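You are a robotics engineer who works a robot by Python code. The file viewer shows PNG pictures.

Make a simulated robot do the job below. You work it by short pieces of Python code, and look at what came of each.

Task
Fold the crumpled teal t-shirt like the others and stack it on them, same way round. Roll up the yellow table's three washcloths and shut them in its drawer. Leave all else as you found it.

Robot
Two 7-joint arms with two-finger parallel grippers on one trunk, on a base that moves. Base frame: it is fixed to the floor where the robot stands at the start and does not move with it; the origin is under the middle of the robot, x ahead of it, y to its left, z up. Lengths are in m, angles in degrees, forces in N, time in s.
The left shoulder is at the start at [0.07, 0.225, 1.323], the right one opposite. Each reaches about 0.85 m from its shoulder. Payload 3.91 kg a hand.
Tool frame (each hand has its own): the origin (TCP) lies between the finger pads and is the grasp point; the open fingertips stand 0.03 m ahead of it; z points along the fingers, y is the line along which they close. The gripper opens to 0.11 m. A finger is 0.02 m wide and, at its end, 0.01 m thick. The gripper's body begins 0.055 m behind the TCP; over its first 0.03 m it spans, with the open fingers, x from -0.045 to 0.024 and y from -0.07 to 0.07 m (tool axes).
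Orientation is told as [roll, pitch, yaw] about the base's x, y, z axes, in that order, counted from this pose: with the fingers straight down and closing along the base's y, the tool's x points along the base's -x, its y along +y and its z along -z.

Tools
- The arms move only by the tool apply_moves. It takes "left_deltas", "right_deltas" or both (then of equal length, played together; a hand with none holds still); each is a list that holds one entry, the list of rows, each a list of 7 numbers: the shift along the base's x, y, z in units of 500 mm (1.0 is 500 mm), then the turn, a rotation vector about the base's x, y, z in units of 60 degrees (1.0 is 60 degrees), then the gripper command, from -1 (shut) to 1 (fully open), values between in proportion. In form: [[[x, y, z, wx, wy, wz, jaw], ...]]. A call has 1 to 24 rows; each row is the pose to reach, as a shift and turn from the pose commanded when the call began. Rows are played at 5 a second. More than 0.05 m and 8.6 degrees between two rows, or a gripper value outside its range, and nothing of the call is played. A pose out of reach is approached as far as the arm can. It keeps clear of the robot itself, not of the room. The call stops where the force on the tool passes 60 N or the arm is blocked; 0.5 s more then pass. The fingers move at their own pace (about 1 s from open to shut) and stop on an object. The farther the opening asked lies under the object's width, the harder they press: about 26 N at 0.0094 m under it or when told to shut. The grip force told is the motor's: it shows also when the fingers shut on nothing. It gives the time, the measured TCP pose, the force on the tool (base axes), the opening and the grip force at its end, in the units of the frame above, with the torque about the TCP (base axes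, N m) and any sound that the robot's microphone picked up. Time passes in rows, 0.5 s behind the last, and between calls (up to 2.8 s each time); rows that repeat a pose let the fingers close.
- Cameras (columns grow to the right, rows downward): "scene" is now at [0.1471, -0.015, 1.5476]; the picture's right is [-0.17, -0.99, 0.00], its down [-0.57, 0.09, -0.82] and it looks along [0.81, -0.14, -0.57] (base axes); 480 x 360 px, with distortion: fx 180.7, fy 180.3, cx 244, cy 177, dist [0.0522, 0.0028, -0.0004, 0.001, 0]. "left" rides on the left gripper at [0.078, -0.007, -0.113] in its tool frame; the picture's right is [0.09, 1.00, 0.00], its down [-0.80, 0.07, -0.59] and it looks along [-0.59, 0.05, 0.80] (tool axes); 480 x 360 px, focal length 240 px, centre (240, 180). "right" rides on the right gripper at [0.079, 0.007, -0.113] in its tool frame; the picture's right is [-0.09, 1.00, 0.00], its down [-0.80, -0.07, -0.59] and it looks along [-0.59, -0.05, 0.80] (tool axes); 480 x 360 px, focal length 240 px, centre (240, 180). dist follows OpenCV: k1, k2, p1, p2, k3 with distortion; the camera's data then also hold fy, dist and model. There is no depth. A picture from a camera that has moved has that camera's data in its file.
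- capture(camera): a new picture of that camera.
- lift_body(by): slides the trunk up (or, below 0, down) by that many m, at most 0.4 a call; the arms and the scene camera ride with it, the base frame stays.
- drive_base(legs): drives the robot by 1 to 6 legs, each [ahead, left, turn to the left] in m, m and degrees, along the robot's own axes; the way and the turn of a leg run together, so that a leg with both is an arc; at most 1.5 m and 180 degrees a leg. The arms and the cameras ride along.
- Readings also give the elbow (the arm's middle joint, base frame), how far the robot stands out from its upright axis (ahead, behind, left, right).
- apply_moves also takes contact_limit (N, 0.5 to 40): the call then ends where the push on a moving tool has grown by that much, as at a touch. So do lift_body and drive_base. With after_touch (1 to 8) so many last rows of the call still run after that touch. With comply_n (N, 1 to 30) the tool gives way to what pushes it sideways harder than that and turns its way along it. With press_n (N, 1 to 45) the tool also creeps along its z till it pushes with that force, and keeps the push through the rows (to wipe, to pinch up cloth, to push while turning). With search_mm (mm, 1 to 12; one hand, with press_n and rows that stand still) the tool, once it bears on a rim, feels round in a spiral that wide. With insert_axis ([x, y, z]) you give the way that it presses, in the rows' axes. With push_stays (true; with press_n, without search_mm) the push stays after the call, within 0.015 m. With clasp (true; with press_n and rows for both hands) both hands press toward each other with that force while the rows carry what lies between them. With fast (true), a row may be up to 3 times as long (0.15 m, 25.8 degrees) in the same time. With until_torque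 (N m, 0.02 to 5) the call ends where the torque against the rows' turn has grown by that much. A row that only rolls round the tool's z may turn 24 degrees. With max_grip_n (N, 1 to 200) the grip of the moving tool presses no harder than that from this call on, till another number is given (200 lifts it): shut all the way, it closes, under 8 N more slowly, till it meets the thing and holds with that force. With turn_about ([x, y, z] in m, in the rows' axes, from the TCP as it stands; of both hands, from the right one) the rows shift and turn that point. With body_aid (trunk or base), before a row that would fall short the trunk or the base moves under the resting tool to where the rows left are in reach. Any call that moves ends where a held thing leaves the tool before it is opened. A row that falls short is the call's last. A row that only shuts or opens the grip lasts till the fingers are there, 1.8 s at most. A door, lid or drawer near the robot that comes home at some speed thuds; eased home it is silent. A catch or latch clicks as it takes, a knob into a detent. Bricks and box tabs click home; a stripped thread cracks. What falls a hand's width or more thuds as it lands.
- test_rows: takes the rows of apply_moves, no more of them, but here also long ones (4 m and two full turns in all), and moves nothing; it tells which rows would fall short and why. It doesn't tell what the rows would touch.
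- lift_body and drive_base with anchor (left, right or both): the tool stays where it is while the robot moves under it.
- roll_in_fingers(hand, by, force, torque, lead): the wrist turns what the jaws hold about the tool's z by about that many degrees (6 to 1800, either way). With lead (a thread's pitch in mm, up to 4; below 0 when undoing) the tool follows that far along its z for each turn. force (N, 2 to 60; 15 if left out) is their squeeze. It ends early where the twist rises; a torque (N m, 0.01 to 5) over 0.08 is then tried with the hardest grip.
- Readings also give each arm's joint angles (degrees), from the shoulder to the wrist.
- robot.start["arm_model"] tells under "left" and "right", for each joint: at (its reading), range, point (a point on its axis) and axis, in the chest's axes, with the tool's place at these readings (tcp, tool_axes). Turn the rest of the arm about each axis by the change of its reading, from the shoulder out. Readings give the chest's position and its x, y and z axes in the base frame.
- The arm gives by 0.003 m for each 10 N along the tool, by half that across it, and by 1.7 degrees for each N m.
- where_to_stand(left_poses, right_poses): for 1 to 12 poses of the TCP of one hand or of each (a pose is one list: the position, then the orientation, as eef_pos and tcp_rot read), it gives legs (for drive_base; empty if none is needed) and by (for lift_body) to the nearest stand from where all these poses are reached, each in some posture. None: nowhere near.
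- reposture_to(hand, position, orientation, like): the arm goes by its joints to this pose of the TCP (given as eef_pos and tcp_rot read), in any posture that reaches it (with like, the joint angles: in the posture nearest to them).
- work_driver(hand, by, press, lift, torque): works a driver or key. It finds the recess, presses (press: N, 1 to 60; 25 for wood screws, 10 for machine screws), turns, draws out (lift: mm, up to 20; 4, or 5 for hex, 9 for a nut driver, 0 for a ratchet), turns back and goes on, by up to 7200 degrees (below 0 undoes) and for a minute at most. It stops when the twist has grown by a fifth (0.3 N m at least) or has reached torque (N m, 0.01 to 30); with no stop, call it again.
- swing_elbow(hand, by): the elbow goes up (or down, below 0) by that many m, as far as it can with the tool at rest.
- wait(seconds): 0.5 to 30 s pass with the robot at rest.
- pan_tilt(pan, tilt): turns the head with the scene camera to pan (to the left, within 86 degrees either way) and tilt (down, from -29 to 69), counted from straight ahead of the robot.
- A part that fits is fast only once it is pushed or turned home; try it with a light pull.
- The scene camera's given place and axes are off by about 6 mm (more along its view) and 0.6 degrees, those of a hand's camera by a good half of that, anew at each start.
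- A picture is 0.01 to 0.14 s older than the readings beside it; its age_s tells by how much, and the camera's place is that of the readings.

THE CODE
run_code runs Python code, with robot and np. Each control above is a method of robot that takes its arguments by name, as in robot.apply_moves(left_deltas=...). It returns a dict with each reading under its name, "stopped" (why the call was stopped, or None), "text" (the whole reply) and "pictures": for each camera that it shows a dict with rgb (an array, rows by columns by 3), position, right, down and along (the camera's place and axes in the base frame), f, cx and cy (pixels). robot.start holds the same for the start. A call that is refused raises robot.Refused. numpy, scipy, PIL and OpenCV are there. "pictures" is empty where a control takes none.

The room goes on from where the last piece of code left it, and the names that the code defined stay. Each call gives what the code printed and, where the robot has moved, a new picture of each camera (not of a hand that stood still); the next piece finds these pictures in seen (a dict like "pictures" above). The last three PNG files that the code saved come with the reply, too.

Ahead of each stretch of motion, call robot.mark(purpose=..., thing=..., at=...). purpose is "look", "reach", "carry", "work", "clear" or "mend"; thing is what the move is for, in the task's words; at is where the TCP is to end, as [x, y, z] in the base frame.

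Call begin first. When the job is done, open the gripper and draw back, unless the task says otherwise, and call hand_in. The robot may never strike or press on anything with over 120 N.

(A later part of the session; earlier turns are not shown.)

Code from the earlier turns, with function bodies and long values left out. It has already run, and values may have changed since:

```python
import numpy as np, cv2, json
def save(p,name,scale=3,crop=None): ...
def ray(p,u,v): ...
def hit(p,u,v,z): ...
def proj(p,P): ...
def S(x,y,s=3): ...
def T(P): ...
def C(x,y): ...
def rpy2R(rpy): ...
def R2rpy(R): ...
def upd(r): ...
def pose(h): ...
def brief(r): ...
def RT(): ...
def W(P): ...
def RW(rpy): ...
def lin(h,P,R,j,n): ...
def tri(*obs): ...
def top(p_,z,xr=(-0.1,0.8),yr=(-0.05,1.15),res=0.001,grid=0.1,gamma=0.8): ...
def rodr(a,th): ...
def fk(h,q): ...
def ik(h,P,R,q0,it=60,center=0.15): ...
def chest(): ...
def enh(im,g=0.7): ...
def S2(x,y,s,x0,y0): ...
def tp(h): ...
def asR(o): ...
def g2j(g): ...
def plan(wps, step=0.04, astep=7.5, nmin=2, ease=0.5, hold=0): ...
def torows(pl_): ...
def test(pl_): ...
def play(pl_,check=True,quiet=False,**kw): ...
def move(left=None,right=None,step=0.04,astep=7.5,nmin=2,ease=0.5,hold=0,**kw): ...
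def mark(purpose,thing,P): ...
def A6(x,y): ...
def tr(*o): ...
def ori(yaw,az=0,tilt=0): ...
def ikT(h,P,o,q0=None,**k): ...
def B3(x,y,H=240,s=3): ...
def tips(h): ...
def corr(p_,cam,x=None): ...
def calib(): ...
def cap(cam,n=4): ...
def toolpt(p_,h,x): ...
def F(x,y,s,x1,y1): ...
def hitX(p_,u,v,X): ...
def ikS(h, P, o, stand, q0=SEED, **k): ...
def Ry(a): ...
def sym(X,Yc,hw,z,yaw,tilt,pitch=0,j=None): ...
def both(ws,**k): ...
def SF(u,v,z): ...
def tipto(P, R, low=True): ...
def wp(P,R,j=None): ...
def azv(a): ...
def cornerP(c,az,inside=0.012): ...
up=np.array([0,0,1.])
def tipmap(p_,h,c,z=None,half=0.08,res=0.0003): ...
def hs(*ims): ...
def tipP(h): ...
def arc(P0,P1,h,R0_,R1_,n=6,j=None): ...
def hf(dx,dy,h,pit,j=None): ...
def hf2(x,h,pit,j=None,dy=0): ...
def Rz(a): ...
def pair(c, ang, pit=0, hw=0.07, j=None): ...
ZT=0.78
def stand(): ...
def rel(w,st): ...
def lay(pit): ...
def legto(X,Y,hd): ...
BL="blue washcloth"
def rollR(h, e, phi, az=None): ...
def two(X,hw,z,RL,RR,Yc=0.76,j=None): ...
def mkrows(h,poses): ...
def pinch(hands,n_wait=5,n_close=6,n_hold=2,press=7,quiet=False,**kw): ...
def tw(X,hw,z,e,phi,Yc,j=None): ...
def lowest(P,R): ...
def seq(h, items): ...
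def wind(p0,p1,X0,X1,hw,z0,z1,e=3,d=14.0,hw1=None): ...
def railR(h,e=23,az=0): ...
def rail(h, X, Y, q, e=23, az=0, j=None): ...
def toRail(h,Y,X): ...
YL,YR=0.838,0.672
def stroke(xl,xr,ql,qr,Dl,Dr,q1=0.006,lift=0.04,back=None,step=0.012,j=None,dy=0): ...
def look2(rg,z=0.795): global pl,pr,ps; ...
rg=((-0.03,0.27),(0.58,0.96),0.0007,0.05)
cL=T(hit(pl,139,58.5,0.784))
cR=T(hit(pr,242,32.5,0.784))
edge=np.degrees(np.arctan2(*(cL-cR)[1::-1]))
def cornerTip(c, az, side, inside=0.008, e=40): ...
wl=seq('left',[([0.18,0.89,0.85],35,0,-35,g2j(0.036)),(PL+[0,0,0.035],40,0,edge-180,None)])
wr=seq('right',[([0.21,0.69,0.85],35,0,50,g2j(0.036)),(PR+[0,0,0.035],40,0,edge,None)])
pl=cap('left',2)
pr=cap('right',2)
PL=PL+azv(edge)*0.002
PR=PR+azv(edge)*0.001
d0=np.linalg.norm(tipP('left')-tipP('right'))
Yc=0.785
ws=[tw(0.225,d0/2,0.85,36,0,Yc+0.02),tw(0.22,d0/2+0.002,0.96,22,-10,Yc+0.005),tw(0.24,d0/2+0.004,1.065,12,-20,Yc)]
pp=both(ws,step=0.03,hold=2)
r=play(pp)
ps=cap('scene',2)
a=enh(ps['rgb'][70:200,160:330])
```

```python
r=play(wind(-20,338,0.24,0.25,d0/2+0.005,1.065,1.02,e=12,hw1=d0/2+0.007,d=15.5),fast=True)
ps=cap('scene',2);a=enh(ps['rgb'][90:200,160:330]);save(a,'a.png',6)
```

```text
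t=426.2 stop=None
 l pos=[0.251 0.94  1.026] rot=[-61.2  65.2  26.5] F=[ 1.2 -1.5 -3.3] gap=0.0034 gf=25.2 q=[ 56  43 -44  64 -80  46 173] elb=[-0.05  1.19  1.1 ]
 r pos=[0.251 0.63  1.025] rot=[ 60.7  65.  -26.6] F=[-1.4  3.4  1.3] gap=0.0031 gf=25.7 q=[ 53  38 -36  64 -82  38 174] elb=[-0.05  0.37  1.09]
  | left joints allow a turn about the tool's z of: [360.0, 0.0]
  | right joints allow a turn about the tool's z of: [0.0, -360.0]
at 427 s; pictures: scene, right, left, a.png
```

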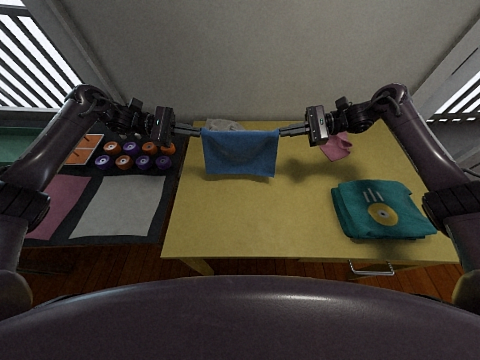

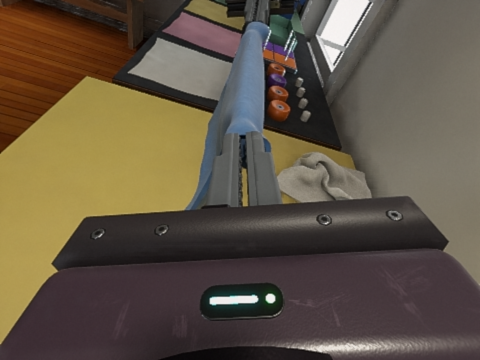

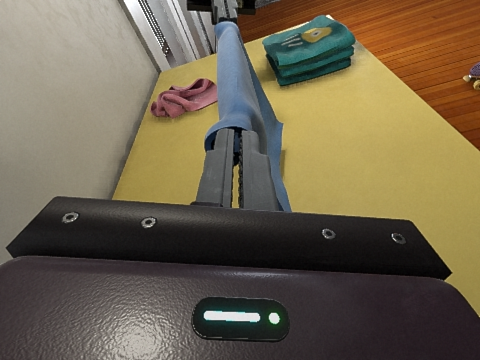

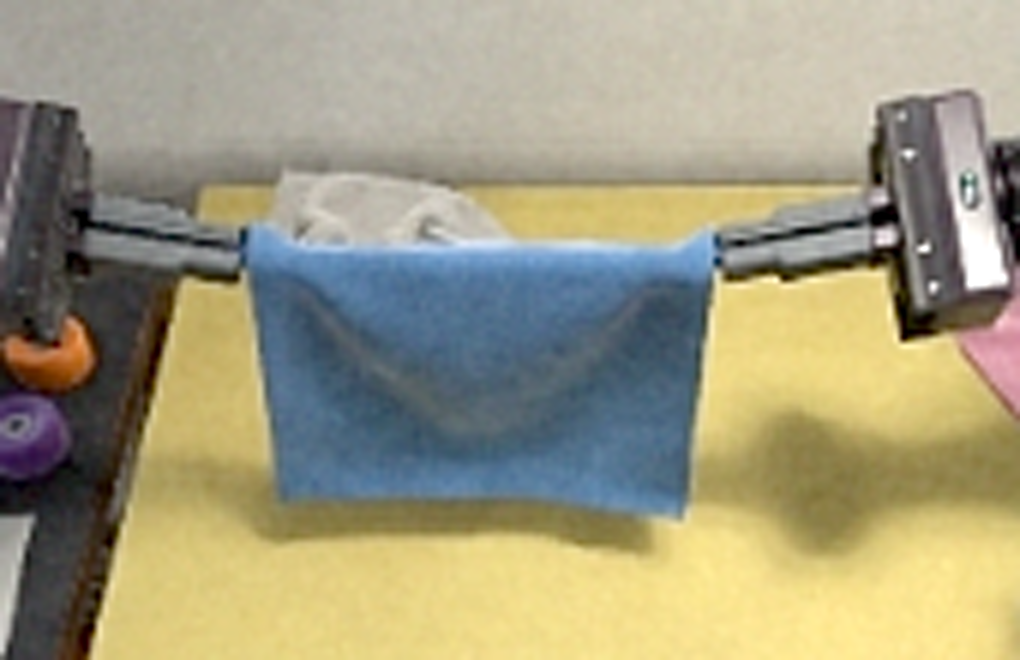

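```python
h0=d0/2
ws=[tw(0.275,h0+0.010,0.965,12,334,Yc),tw(0.22,h0+0.009,0.905,16,335,Yc),tw(0.155,h0+0.007,0.845,23,339,Yc),tw(0.09,h0+0.004,0.80,29,343,Yc)]
pp=both(ws,step=0.025);print(test(pp),[round(lowest(*w[0][:2]),3) for w in ws])
mark("work",BL,ws[-1][0][0])
r=play(pp)
mark("clear",BL,[0.09,0.97,0.83])
r=play(both([tw(0.092,h0+0.003,0.80,29,343,Yc,j=g2j(0.009))],nmin=3),quiet=True)
r=play(both([tw(0.094,h0+0.04,0.812,31,340,Yc)],step=0.012))
ps=cap('scene',3);hs(top(ps,0.79,(0.0,0.32),(0.6,0.98),0.0005,0.05)).save('a.png')
pl=cap('left',2);pr=cap('right',2)
save(np.hstack([enh(pl['rgb'][0:170,130:330]),enh(pr['rgb'][0:170,150:350])]),'b.png',4)
```

```text
every row is in reach [np.float64(0.133), np.float64(0.081), np.float64(0.036), np.float64(0.006)]
t=431.1 stop=None
 l pos=[0.088 0.934 0.815] rot=[-28.1  56.7  57.5] F=[ 3.2 -1.4 -0.4] gap=0.0034 gf=25.5 q=[ 14  52 -32  90 -65  23 172] elb=[-0.18  1.23  1.04]
 r pos=[0.089 0.635 0.815] rot=[ 28.7  56.6 -57.2] F=[1.  1.7 1.6] gap=0.0031 gf=26.1 q=[ 12  47 -29  91 -66  18 172] elb=[-0.19  0.33  1.02]
  | left joints allow a turn about the tool's z of: [360.0, 0.0]
  | right joints allow a turn about the tool's z of: [0.0, -360.0]
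t=434.0 stop=None
 l pos=[0.094 0.97  0.828] rot=[-29.8  53.5  54.9] F=[ 2.6  0.7 -1.6] gap=0.0092 gf=0.5 q=[ 15  56 -31  90 -67  26 169] elb=[-0.19  1.24  1.06]
 r pos=[0.095 0.6   0.828] rot=[ 29.7  53.6 -54.8] F=[-0.9  0.8 -0.5] gap=0.0082 gf=0.0 q=[ 14  51 -28  90 -70  20 170] elb=[-0.19  0.32  1.03]
  | left joints allow a turn about the tool's z of: [360.0, -10.0]
  | right joints allow a turn about the tool's z of: [0.0, -360.0]
at 434 s; pictures: scene, right, left, a.png, b.png
```

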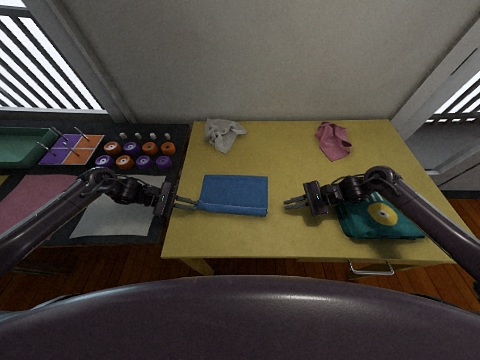

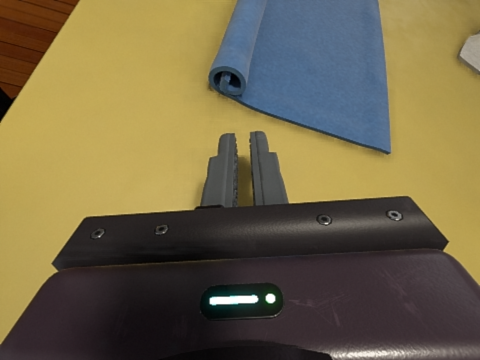

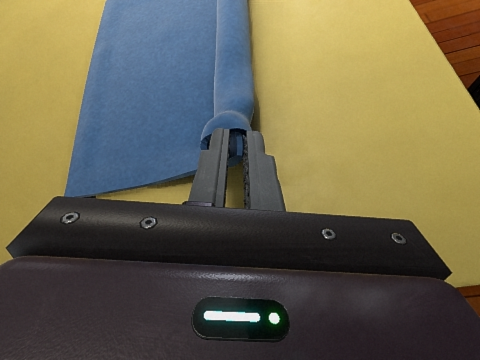

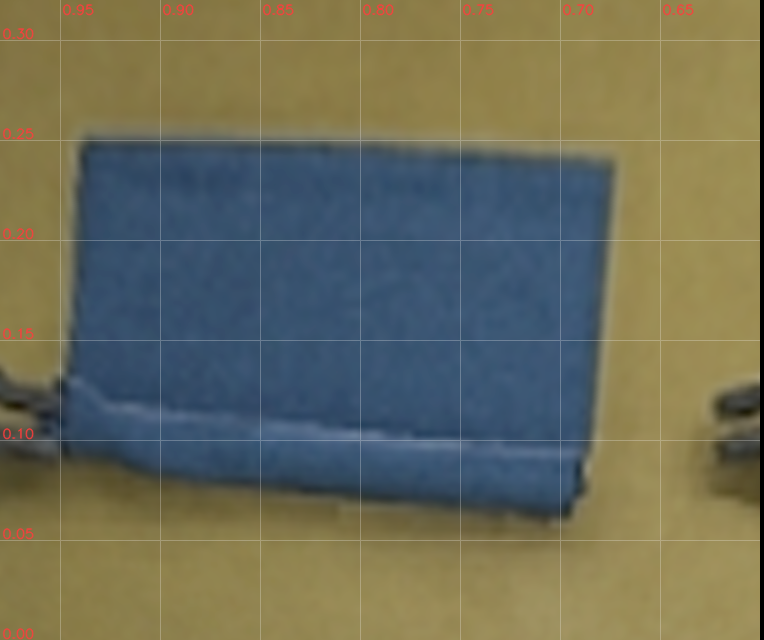

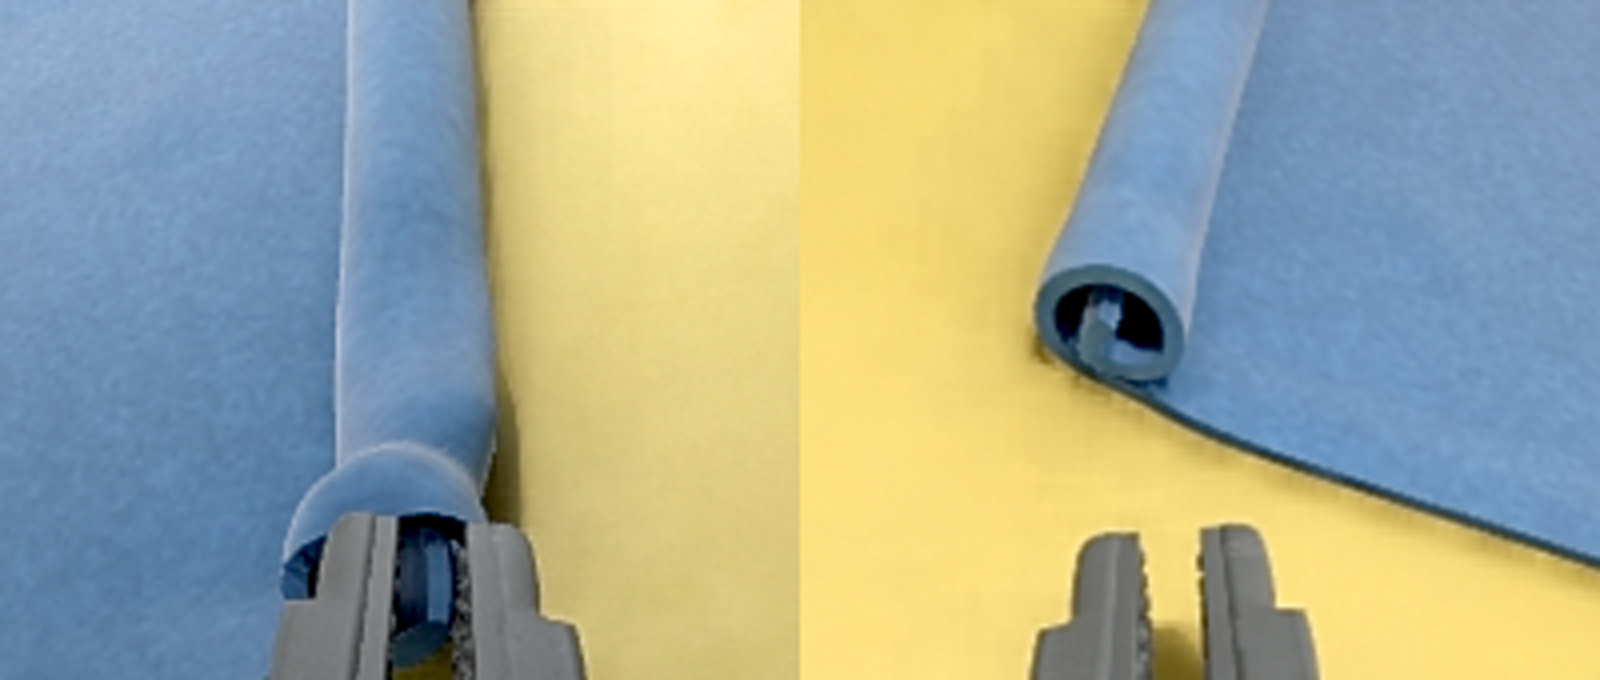

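```python
a,b=tw(0.096,h0+0.042,0.812,31,340,Yc,j=g2j(0.022));a2,_=tw(0.096,h0+0.065,0.825,33,336,Yc)
r=move(left=[a],nmin=3,quiet=True)
r=move(left=[a2],step=0.012,quiet=True)
ps=cap('scene',3);hs(top(ps,0.793,(0.0,0.32),(0.6,0.98),0.0005,0.05)).save('a.png')
pl=cap('left',2);save(enh(pl['rgb'][0:170,130:330]),'b.png',4)
```

```text
at 437 s; pictures: scene, left, a.png, b.png
```

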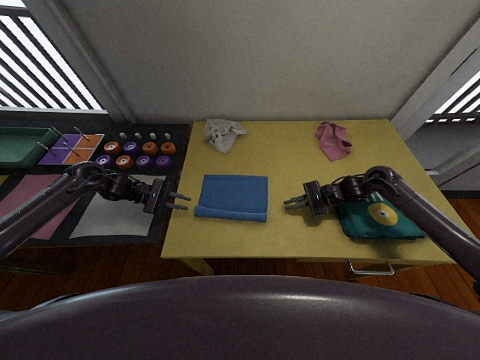

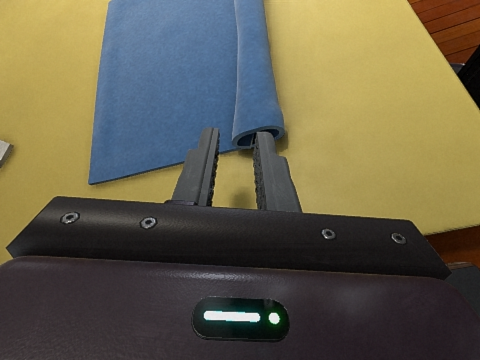

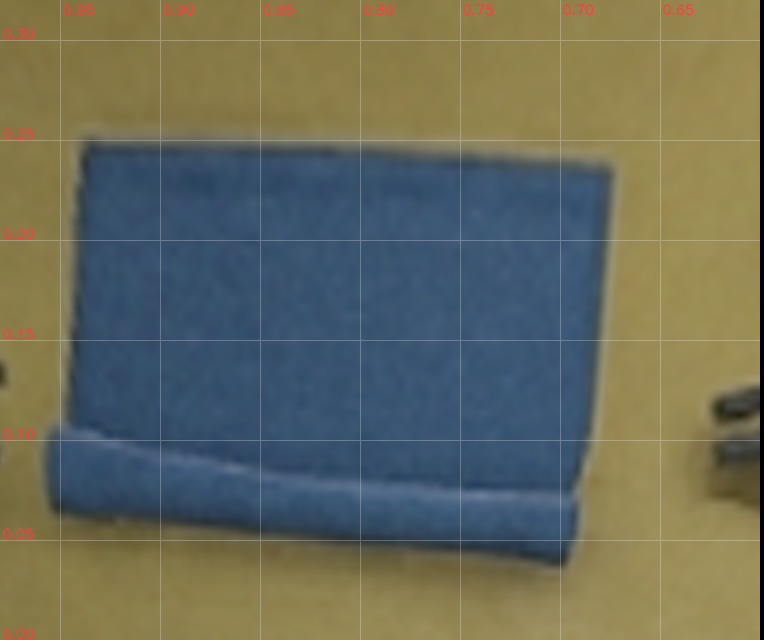

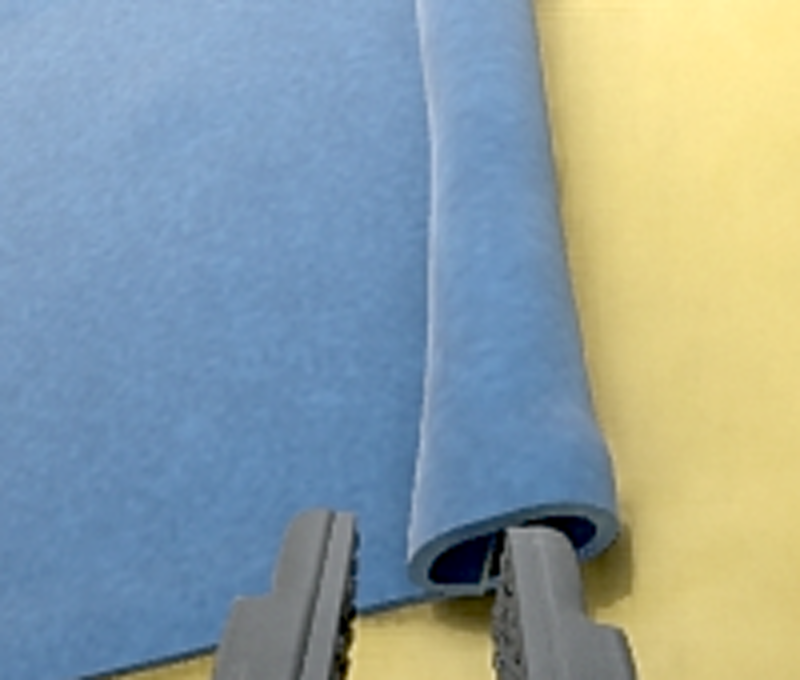

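```python
def endgrip(h,c,az,inside,e=36,phi=0,zc=0.015,j=None,dz=0):
    R=rollR(h,e,phi,az);tip=np.r_[c[:2],ZT+zc+dz]+azv(az)*inside;return (tip-0.03*R[:,2],R,j)
def unwind(cL,cR,edge,phi0=335,phi1=0,j=0.05,inside=0.004):
    o={}
    for h,c,az in(('left',cL,edge-180),('right',cR,edge)):
        o[h]=[endgrip(h,c,az,-0.035,44,phi0-45,dz=0.065,j=g2j(0.025)),endgrip(h,c,az,-0.03,48,(phi0-45)*0.65+phi1*0.35,dz=0.075),endgrip(h,c,az,-0.02,48,(phi0-45)*0.3+phi1*0.7,dz=0.07),endgrip(h,c,az,inside-0.01,36,phi1,dz=0.03,j=g2j(j))]
    return plan(o,astep=16)
cL=np.array([0.084,0.955]);cR=np.array([0.055,0.695]);edge=84
pp=unwind(cL,cR,edge,phi1=-15);print(len(pp['left']),test(pp))
mark("reach",BL,[0.084,0.97,0.81])
r=play(pp,fast=True)
pl=cap('left',2);pr=cap('right',2);hs(tipmap(pl,'left',cL,0.795),tipmap(pr,'right',cR,0.795)).save('a.png')
```

```text
25 every row is in reach
t=443.0 stop=None
 l pos=[0.087 0.985 0.843] rot=[-19.4  51.6  60. ] F=[ 1.3 -0.4 -0.5] gap=0.0513 gf=0.0 q=[  61   70  -91   96  -43   38 -173] elb=[-0.14  1.27  1.16]
 r pos=[0.052 0.665 0.842] rot=[ 19.2  51.2 -72.2] F=[-1.3  0.9  2.5] gap=0.0510 gf=0.0 q=[  26   66  -58  114  -37   12 -160] elb=[-0.18  0.28  1.1 ]
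  | left joints allow a turn about the tool's z of: [0.0, -360.0]
  | right joints allow a turn about the tool's z of: [350.0, -10.0]
at 443 s; pictures: scene, right, left, a.png
```

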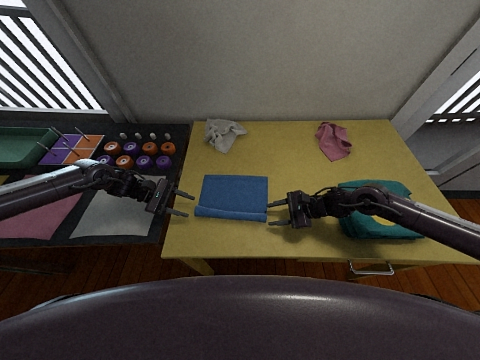

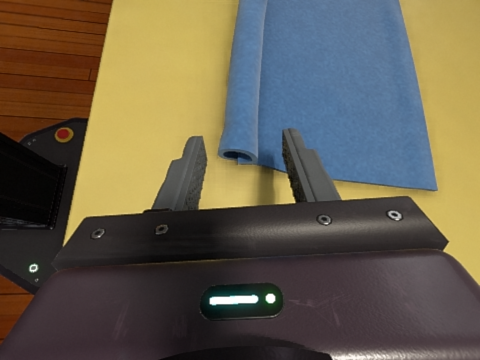

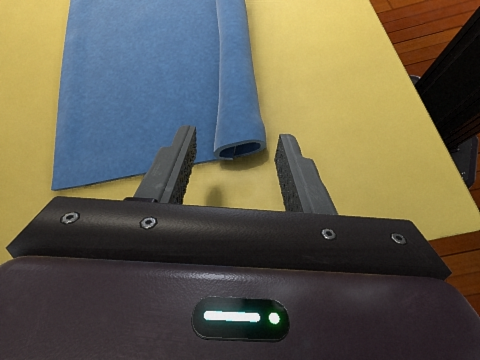

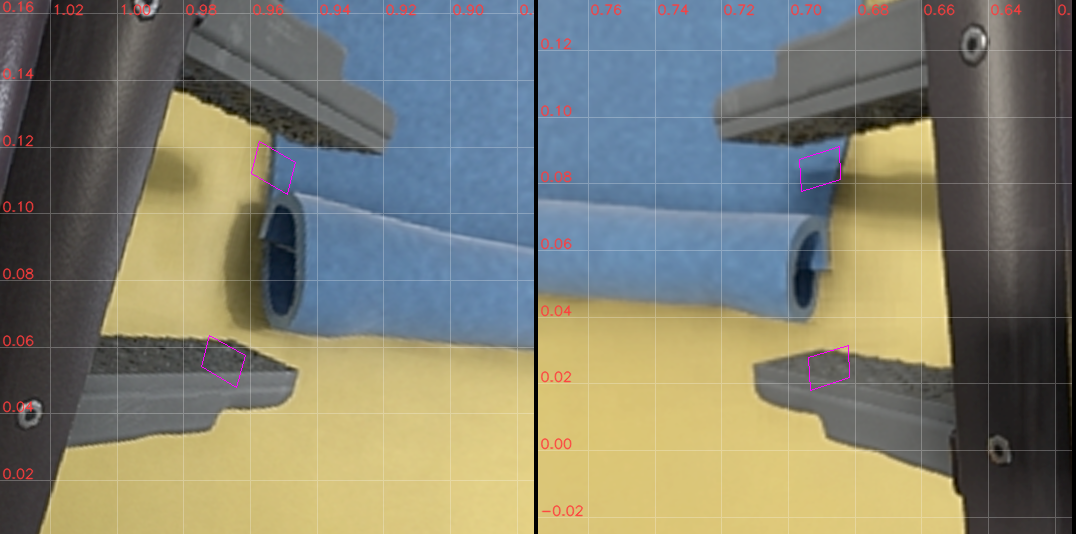

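```python
cL=np.array([0.085,0.951]);cR=np.array([0.055,0.695])
r=move(left=[endgrip('left',cL,edge-180,0.013,36,-13,0.018)],right=[endgrip('right',cR,edge,0.013,36,-13,0.017)],step=0.015,quiet=True)
r=move(left=[(None,None,-1)],right=[(None,None,-1)],nmin=6,hold=2)
d0=np.linalg.norm(tipP('left')-tipP('right'));h0=d0/2;print(d0)
Yc=0.80
ws=[tw(0.085,h0,0.84,30,-13,Yc+0.018),tw(0.13,h0+0.001,0.91,14,-10,Yc+0.005),tw(0.17,h0+0.002,0.94,10,10,Yc)]
pp=both(ws,step=0.025);print(test(pp))
mark("work",BL,ws[-1][0][0])
r=play(pp)
ps=cap('scene',1);a=enh(ps['rgb'][130:210,160:330])
pp=wind(10,336,0.17,0.19,h0+0.002,0.94,0.91,e=10,d=15);print(test(pp))
r=play(pp,fast=True)
ps=cap('scene',2);save(np.vstack([a,enh(ps['rgb'][130:210,160:330])]),'a.png',6)
```

```text
t=457.0 stop=None
 l pos=[0.086 0.962 0.816] rot=[-17.2  51.8  62.6] F=[ 2.1 -1.2  1.1] gap=0.0061 gf=26.0 q=[  58   66  -92   94  -40   36 -170] elb=[-0.13  1.26  1.14]
 r pos=[0.053 0.684 0.815] rot=[ 16.9  52.2 -74.4] F=[-0.1 -0.6  0.7] gap=0.0075 gf=5.9 q=[  25   60  -60  109  -37   10 -162] elb=[-0.17  0.3   1.08]
  | left joints allow a turn about the tool's z of: [0.0, -360.0]
  | right joints allow a turn about the tool's z of: [350.0, -10.0]
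0.2320211690756157
every row is in reach
t=459.6 stop=None
 l pos=[0.17  0.947 0.945] rot=[ 43.9  76.  134.7] F=[ 1.8  0.2 -1.9] gap=0.0054 gf=26.1 q=[  53   63  -75   87  -32   59 -133] elb=[-0.12  1.26  1.13]
 r pos=[0.17  0.653 0.945] rot=[ -44.7   76.1 -135.7] F=[-1.7  0.4  3.9] gap=0.0071 gf=4.9 q=[  38   53  -50   88  -50   46 -142] elb=[-0.12  0.32  1.08]
  | left joints allow a turn about the tool's z of: [90.0, -330.0]
  | right joints allow a turn about the tool's z of: [330.0, -80.0]
every row is in reach
t=464.7 stop=None
 l pos=[0.191 0.947 0.915] rot=[-66.5  64.1  21.1] F=[ 3.6  2.1 -2.9] gap=0.0051 gf=26.0 q=[ 40  46 -44  66 -75  48 161] elb=[-0.1   1.2   1.06]
 r pos=[0.191 0.652 0.915] rot=[ 66.   64.  -21.9] F=[0.2 0.3 2.7] gap=0.0065 gf=2.5 q=[ 34  39 -35  72 -73  38 166] elb=[-0.1   0.37  1.03]
  | left joints allow a turn about the tool's z of: [360.0, -10.0]
  | right joints allow a turn about the tool's z of: [10.0, -360.0]
at 465 s; pictures: scene, right, left, a.png
```

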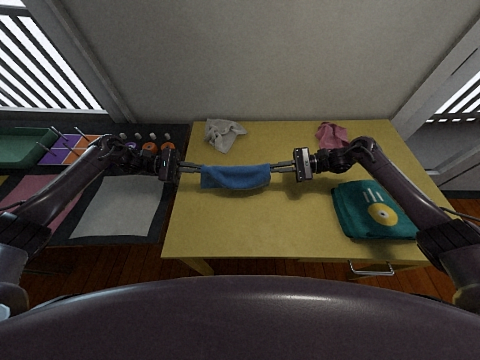

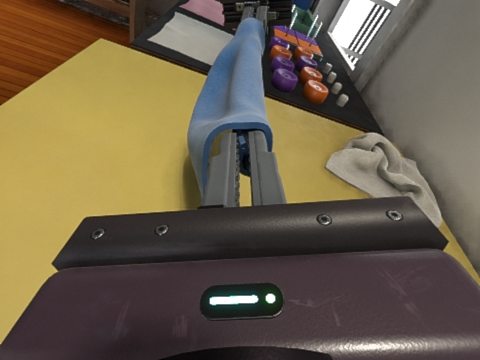

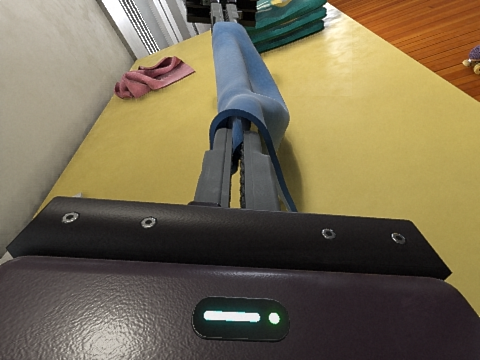

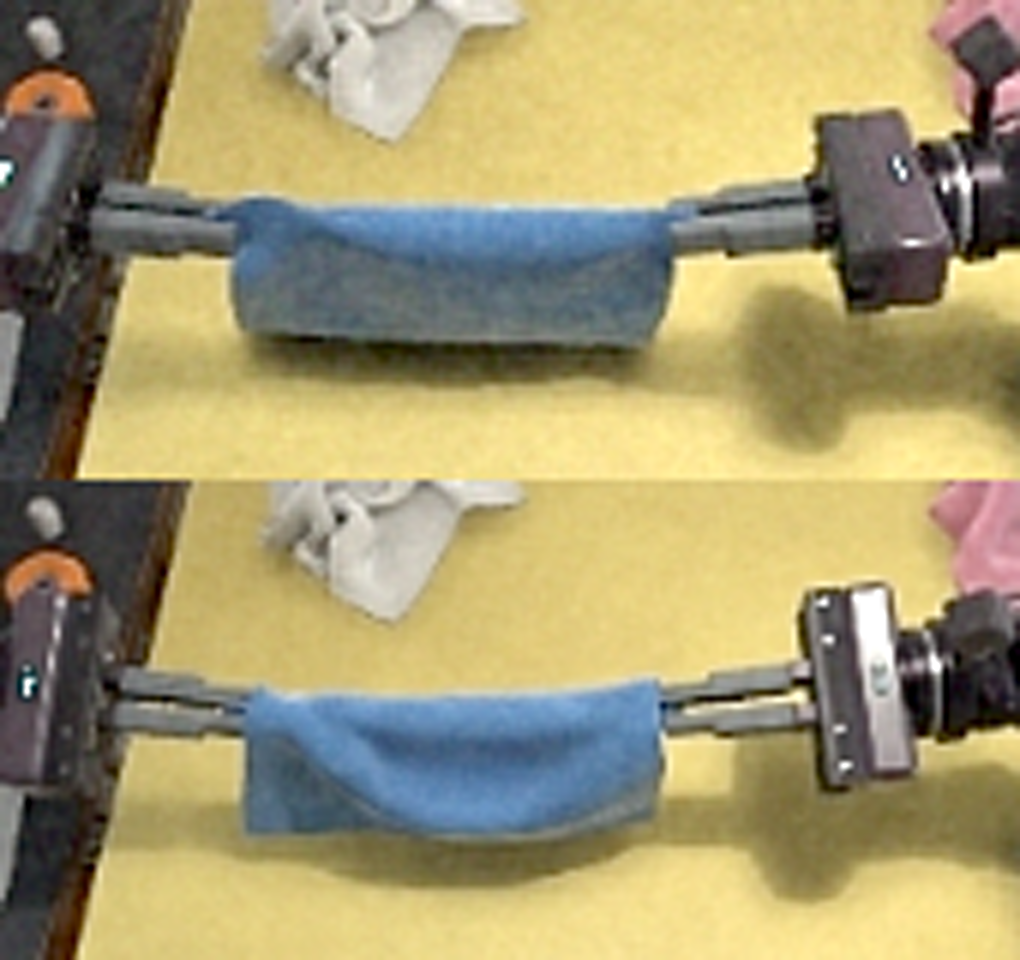

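```python
r=play(both([tw(0.19,h0+0.009,0.91,8,338,Yc)],nmin=4))
ps=cap('scene',2);save(enh(ps['rgb'][130:210,160:330]),'a.png',6)
```

```text
t=466.2 stop=None
 l pos=[0.19  0.953 0.913] rot=[-70.3  66.9  18.2] F=[ 3.5 -3.1 -2.8] gap=0.0051 gf=26.4 q=[ 41  47 -48  66 -72  53 163] elb=[-0.1   1.21  1.07]
 r pos=[0.19  0.648 0.915] rot=[ 69.8  66.7 -18.5] F=[-0.9  6.6  1.9] gap=0.0065 gf=3.0 q=[ 35  39 -35  69 -75  40 165] elb=[-0.1   0.37  1.03]
  | left joints allow a turn about the tool's z of: [360.0, -10.0]
  | right joints allow a turn about the tool's z of: [10.0, -360.0]
at 466 s; pictures: scene, right, left, a.png
```

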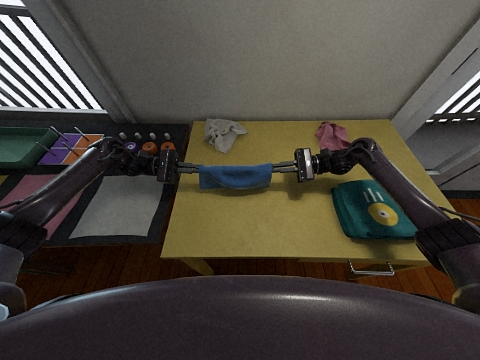

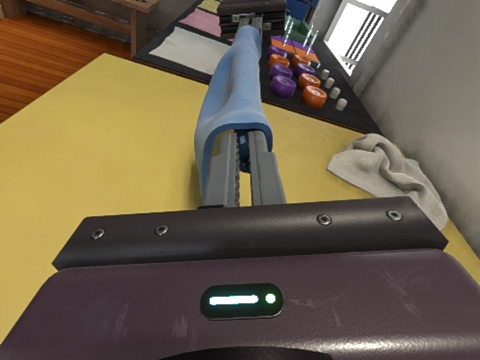

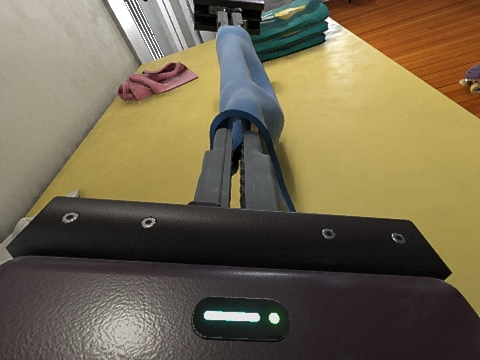

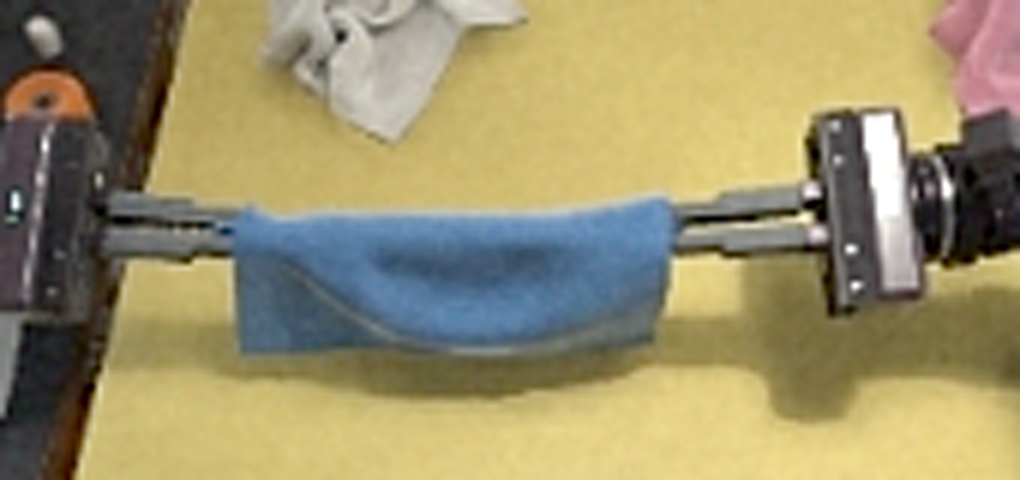

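```python
ws=[tw(0.185,h0+0.009,0.868,14,338,Yc),tw(0.14,h0+0.008,0.83,22,341,Yc),tw(0.09,h0+0.005,0.803,29,344,Yc)]
pp=both(ws,step=0.02);print(test(pp))
mark("work",BL,ws[-1][0][0])
r=play(pp)
ps=cap('scene',1);a0=enh(ps['rgb'][170:240,160:330])
mark("clear",BL,[0.09,0.97,0.83])
a,b=tw(0.094,h0+0.004,0.803,29,344,Yc,j=g2j(0.013));a2,b2=tw(0.098,h0+0.04,0.81,30,341,Yc,j=g2j(0.016))
r=move(right=[b],nmin=3,quiet=True);r=move(right=[b2],step=0.012,quiet=True)
r=move(left=[(a[0],a[1],g2j(0.016))],nmin=3,quiet=True);r=move(left=[(a2[0],a2[1],g2j(0.02))],step=0.012)
ps=cap('scene',3);save(np.vstack([a0,enh(ps['rgb'][170:240,160:330])]),'a.png',6)
pl=cap('left',2);pr=cap('right',2)
save(np.hstack([enh(pl['rgb'][0:170,130:330]),enh(pr['rgb'][0:170,150:350])]),'b.png',4)
```

```text
every row is in reach
t=467.5 stop=stopped in row 5 (right hand): the held thing left the tool; the commanded pose is now the measured one
 l pos=[0.167 0.956 0.859] rot=[-47.3  63.   39.9] F=[ 1.2  2.3 -3.3] gap=0.0051 gf=26.2 q=[ 36  49 -47  70 -69  43 165] elb=[-0.12  1.21  1.06]
 r pos=[0.168 0.644 0.858] rot=[ 47.7  62.9 -39.1] F=[-1.4  1.2  2.3] gap=0.0000 gf=14.9 q=[ 31  40 -37  72 -72  32 166] elb=[-0.12  0.36  1.03]
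  | left joints allow a turn about the tool's z of: [360.0, -10.0]
  | right joints allow a turn about the tool's z of: [10.0, -360.0]
  | stopped in row 5 (right hand): the held thing left the tool; the commanded pose is now the measured one
t=472.5 stop=None
 l pos=[0.098 0.981 0.826] rot=[-29.1  54.8  55.7] F=[ 0.3  1.5 -2.2] gap=0.0201 gf=0.0 q=[ 17  56 -32  86 -69  28 168] elb=[-0.18  1.24  1.06]
 r pos=[0.098 0.618 0.825] rot=[ 29.   55.3 -55.8] F=[0.2 0.5 1.5] gap=0.0160 gf=0.1 q=[ 13  44 -23  88 -75  16 169] elb=[-0.18  0.34  1.01]
  | left joints allow a turn about the tool's z of: [360.0, -10.0]
at 473 s; pictures: scene, right, left, a.png, b.png
```

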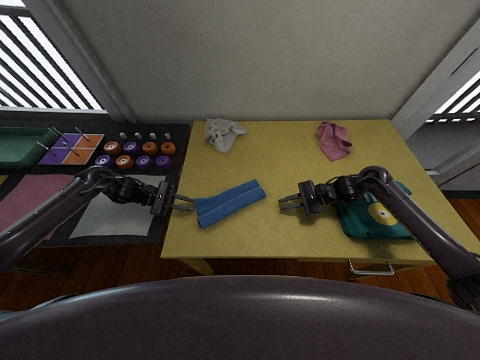

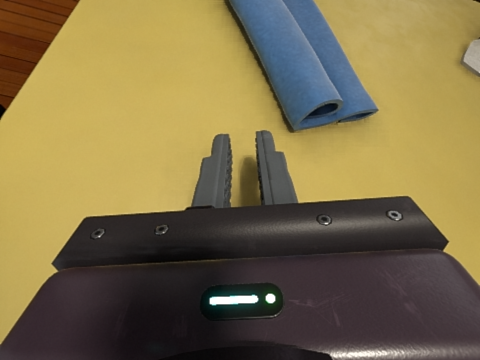

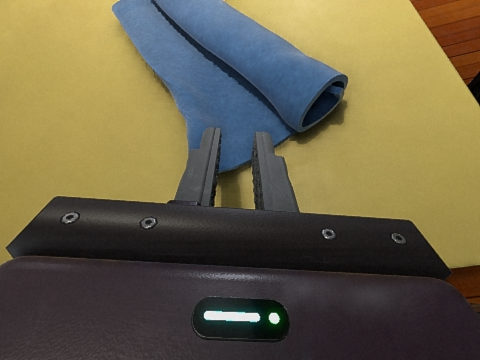

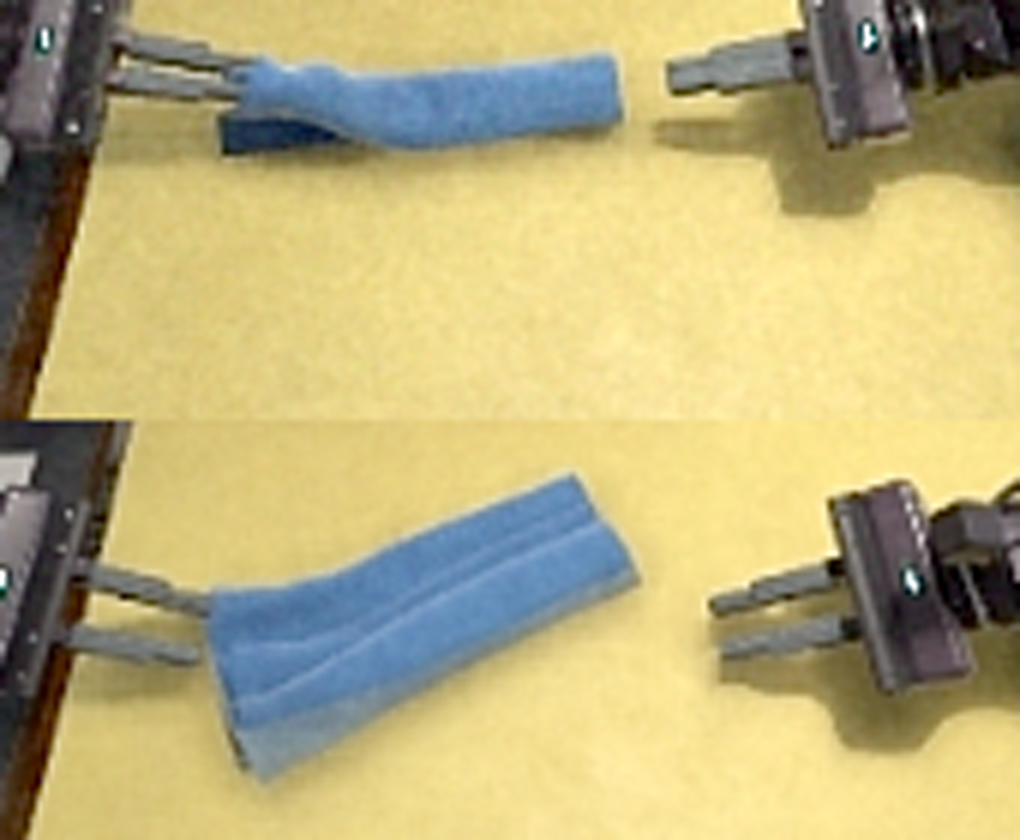

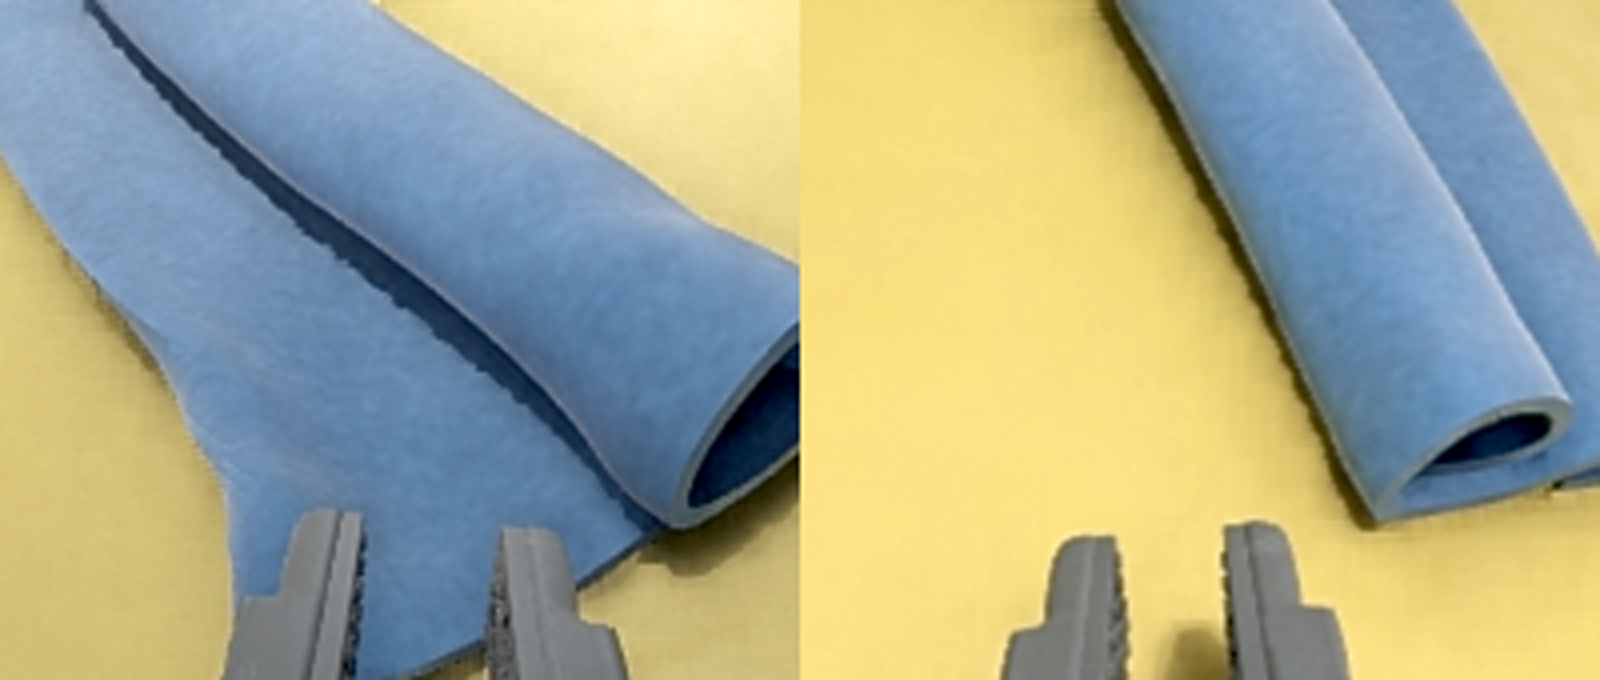

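```python
hs(*[top(x,0.795,(0.0,0.28),(0.64,1.0),0.0006,0.05) for x in(ps,pl,pr)]).save('a.png')
_play=play
def play(pl_,check=True,quiet=False,allow=False,**kw):
    r=_play(pl_,check,quiet,**kw)
    if r['stopped'] and not allow and 'contact_limit' not in kw:
        if quiet: brief(r)
        raise RuntimeError('stopped')
    return r
```

```text
at 473 s; pictures: a.png
```

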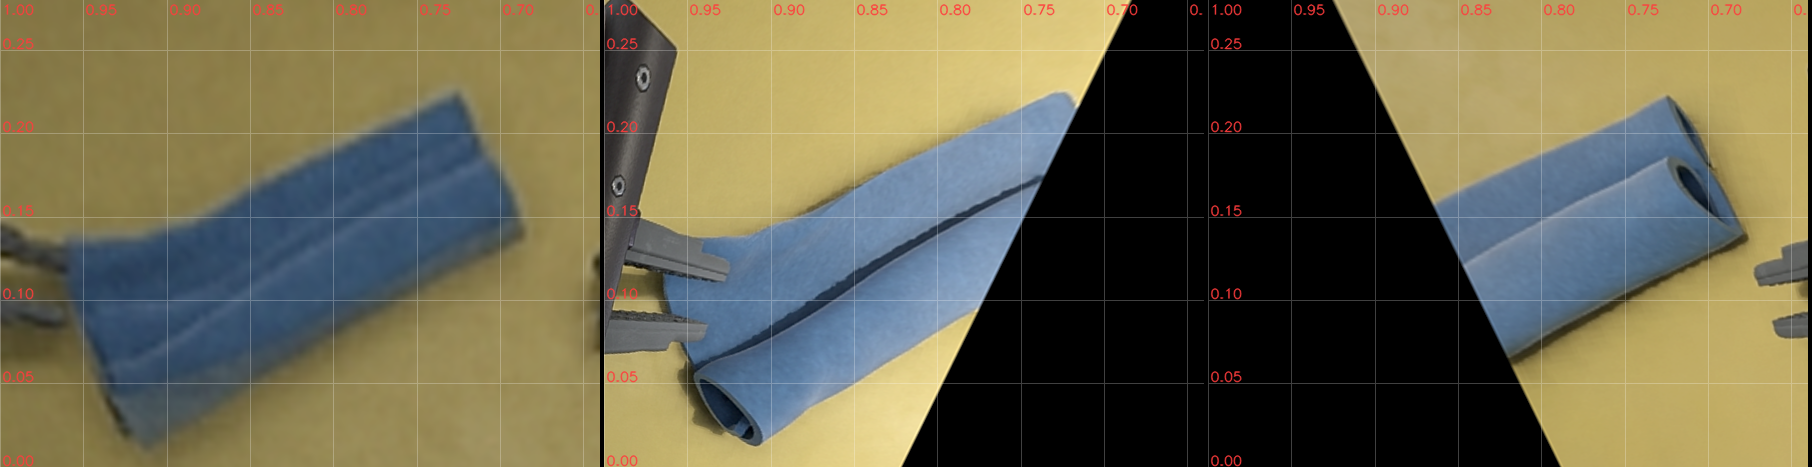

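```python
cL=np.array([0.034,0.924]);cR=np.array([0.162,0.704]);edge=118
pp=unwind(cL,cR,edge,phi0=341,phi1=-5,j=0.062);print(len(pp['left']),test(pp))
mark("reach",BL,[0.03,0.95,0.81])
r=play(pp,fast=True)
pl=cap('left',2);pr=cap('right',2);hs(tipmap(pl,'left',cL,0.797),tipmap(pr,'right',cR,0.797)).save('a.png')
```

```text
26 every row is in reach
t=479.7 stop=None
 l pos=[0.019 0.95  0.842] rot=[ -7.1  53.6 109.2] F=[ 1.9  1.7 -0.7] gap=0.0619 gf=0.1 q=[ -36   77  -10  126  -16    6 -147] elb=[-0.27  1.29  1.15]
 r pos=[0.176 0.677 0.842] rot=[  6.8  53.6 -53.3] F=[0.3 0.2 1. ] gap=0.0619 gf=0.1 q=[  90   29 -136   70  -12   62 -143] elb=[0.02 0.42 1.2 ]
  | left joints allow a turn about the tool's z of: [30.0, -340.0]
  | right joints allow a turn about the tool's z of: [360.0, -40.0]
at 480 s; pictures: scene, right, left, a.png
```

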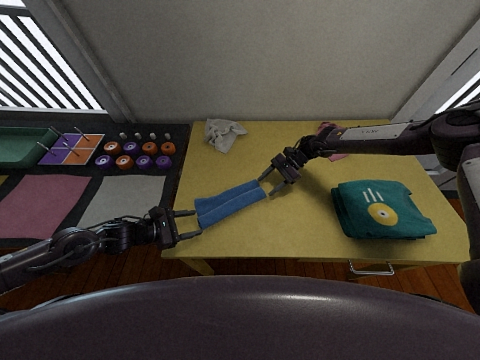

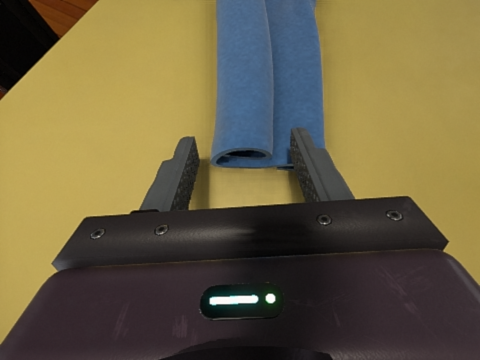

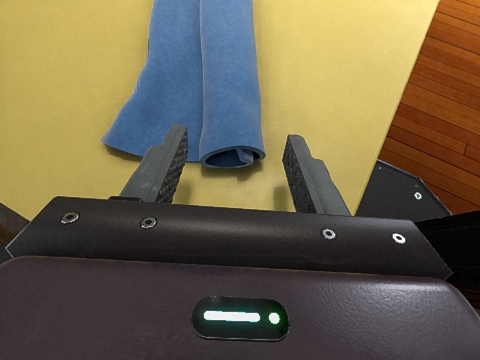

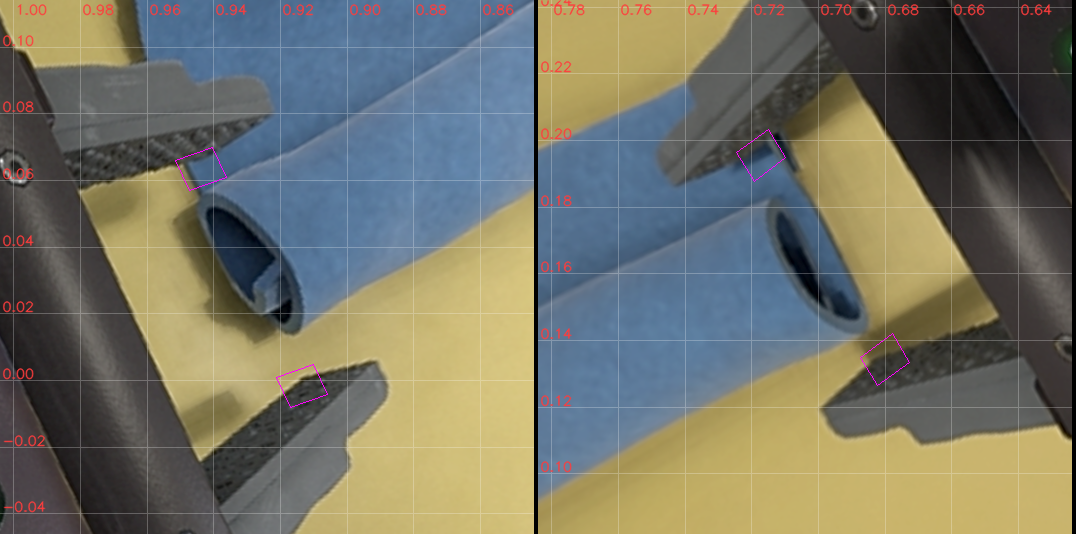

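```python
cL=np.array([0.036,0.929]);cR=np.array([0.162,0.701])
r=move(left=[endgrip('left',cL,edge-180,0.016,36,-5,0.018)],right=[endgrip('right',cR,edge,0.018,36,-5,0.018)],step=0.015,quiet=True)
r=move(left=[(None,None,-1)],right=[(None,None,-1)],nmin=6,hold=3,max_grip_n=20)
d0=np.linalg.norm(tipP('left')-tipP('right'));h0=d0/2;print(d0)
def tw2(c,hw,e,phi,edge=90,j=None):
    o=[]
    for h,az in(('left',edge-180),('right',edge)):
        R=rollR(h,e,phi,az);o.append((np.array(c)-azv(az)*hw-0.03*R[:,2],R,j))
    return tuple(o)
Yc=0.80
ws=[tw2([0.105,0.815,0.84],h0,30,-8,114),tw2([0.13,0.805,0.90],h0+0.003,18,-10,100),tw2([0.14,Yc,0.925],h0+0.005,12,0,90)]
pp=both(ws,step=0.025);print(test(pp))
mark("work",BL,ws[-1][0][0])
r=play(pp)
ps=cap('scene',1);save(enh(ps['rgb'][140:220,160:330]),'a.png',6)
```

```text
t=489.4 stop=None
 l pos=[0.033 0.937 0.816] rot=[ -6.4  53.9 109.9] F=[ 3.6 -0.6  0.9] gap=0.0078 gf=18.6 q=[ -24   67  -19  120  -24    4 -152] elb=[-0.28  1.27  1.1 ]
 r pos=[0.165 0.696 0.816] rot=[  6.6  54.1 -54.1] F=[-0.2  2.2  3.1] gap=0.0085 gf=18.9 q=[  85   27 -134   69  -10   59 -142] elb=[0.02 0.42 1.19]
  | left joints allow a turn about the tool's z of: [20.0, -340.0]
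  | right joints allow a turn about the tool's z of: [360.0, -40.0]
0.22639301385435606
every row is in reach
t=491.4 stop=None
 l pos=[0.141 0.944 0.932] rot=[-1.2 78.1 88.7] F=[ 1.6 -5.9 -2.8] gap=0.0075 gf=20.8 q=[  27   56  -37   88  -63   46 -162] elb=[-0.15  1.24  1.07]
 r pos=[0.14  0.655 0.932] rot=[  0.9  77.8 -89. ] F=[-0.2  6.6  1.1] gap=0.0078 gf=19.2 q=[  77   62 -115   98    2   50 -123] elb=[-0.1   0.29  1.18]
  | left joints allow a turn about the tool's z of: [30.0, -340.0]
  | right joints allow a turn about the tool's z of: [340.0, -60.0]
at 492 s; pictures: scene, right, left, a.png
```

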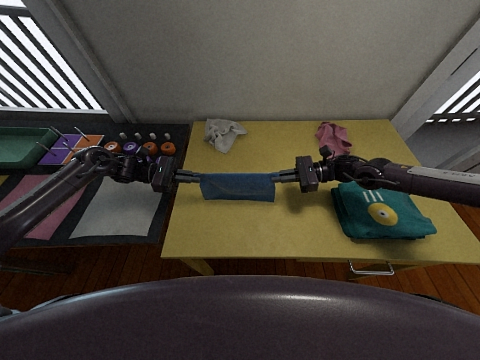

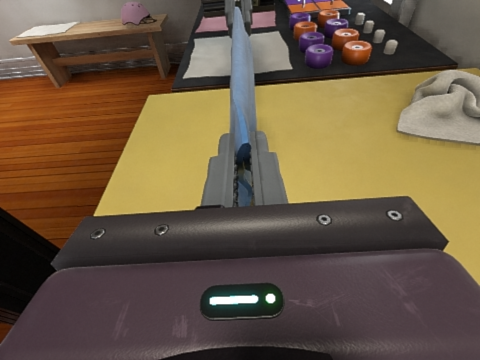

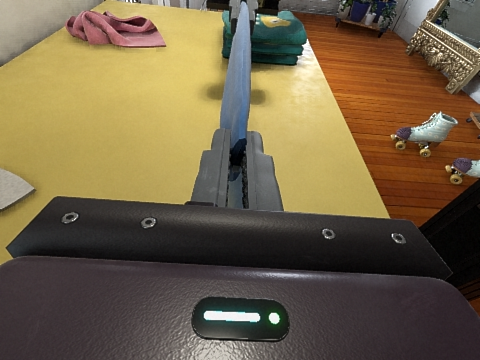

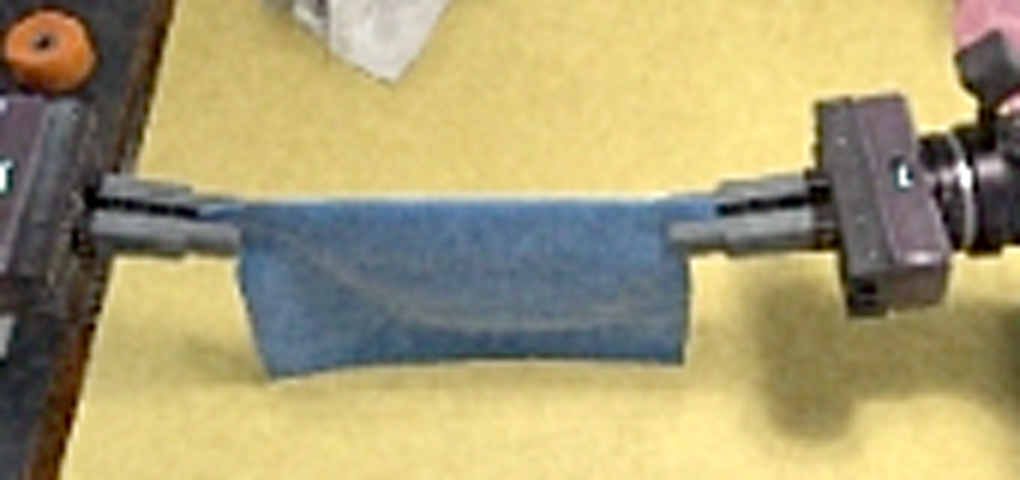

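```python
ps=cap('scene',3); pl=cap('left',3); pr=cap('right',3)
from PIL import Image
im=np.concatenate([ps['rgb'],pl['rgb'],pr['rgb']],1).astype(np.uint8)
Image.fromarray(im).save('all.png')
print(stand(), Yc, h0)
print(tipP('left'),tipP('right'))
```

```text
(np.float64(-0.31510622999021964), np.float64(0.7721876504044616), np.float64(1.2211), np.float64(-0.037435123034029516)) 0.8 0.11319650692717803
[0.141 0.915 0.926] [0.14  0.684 0.926]
at 494 s; pictures: all.png
```

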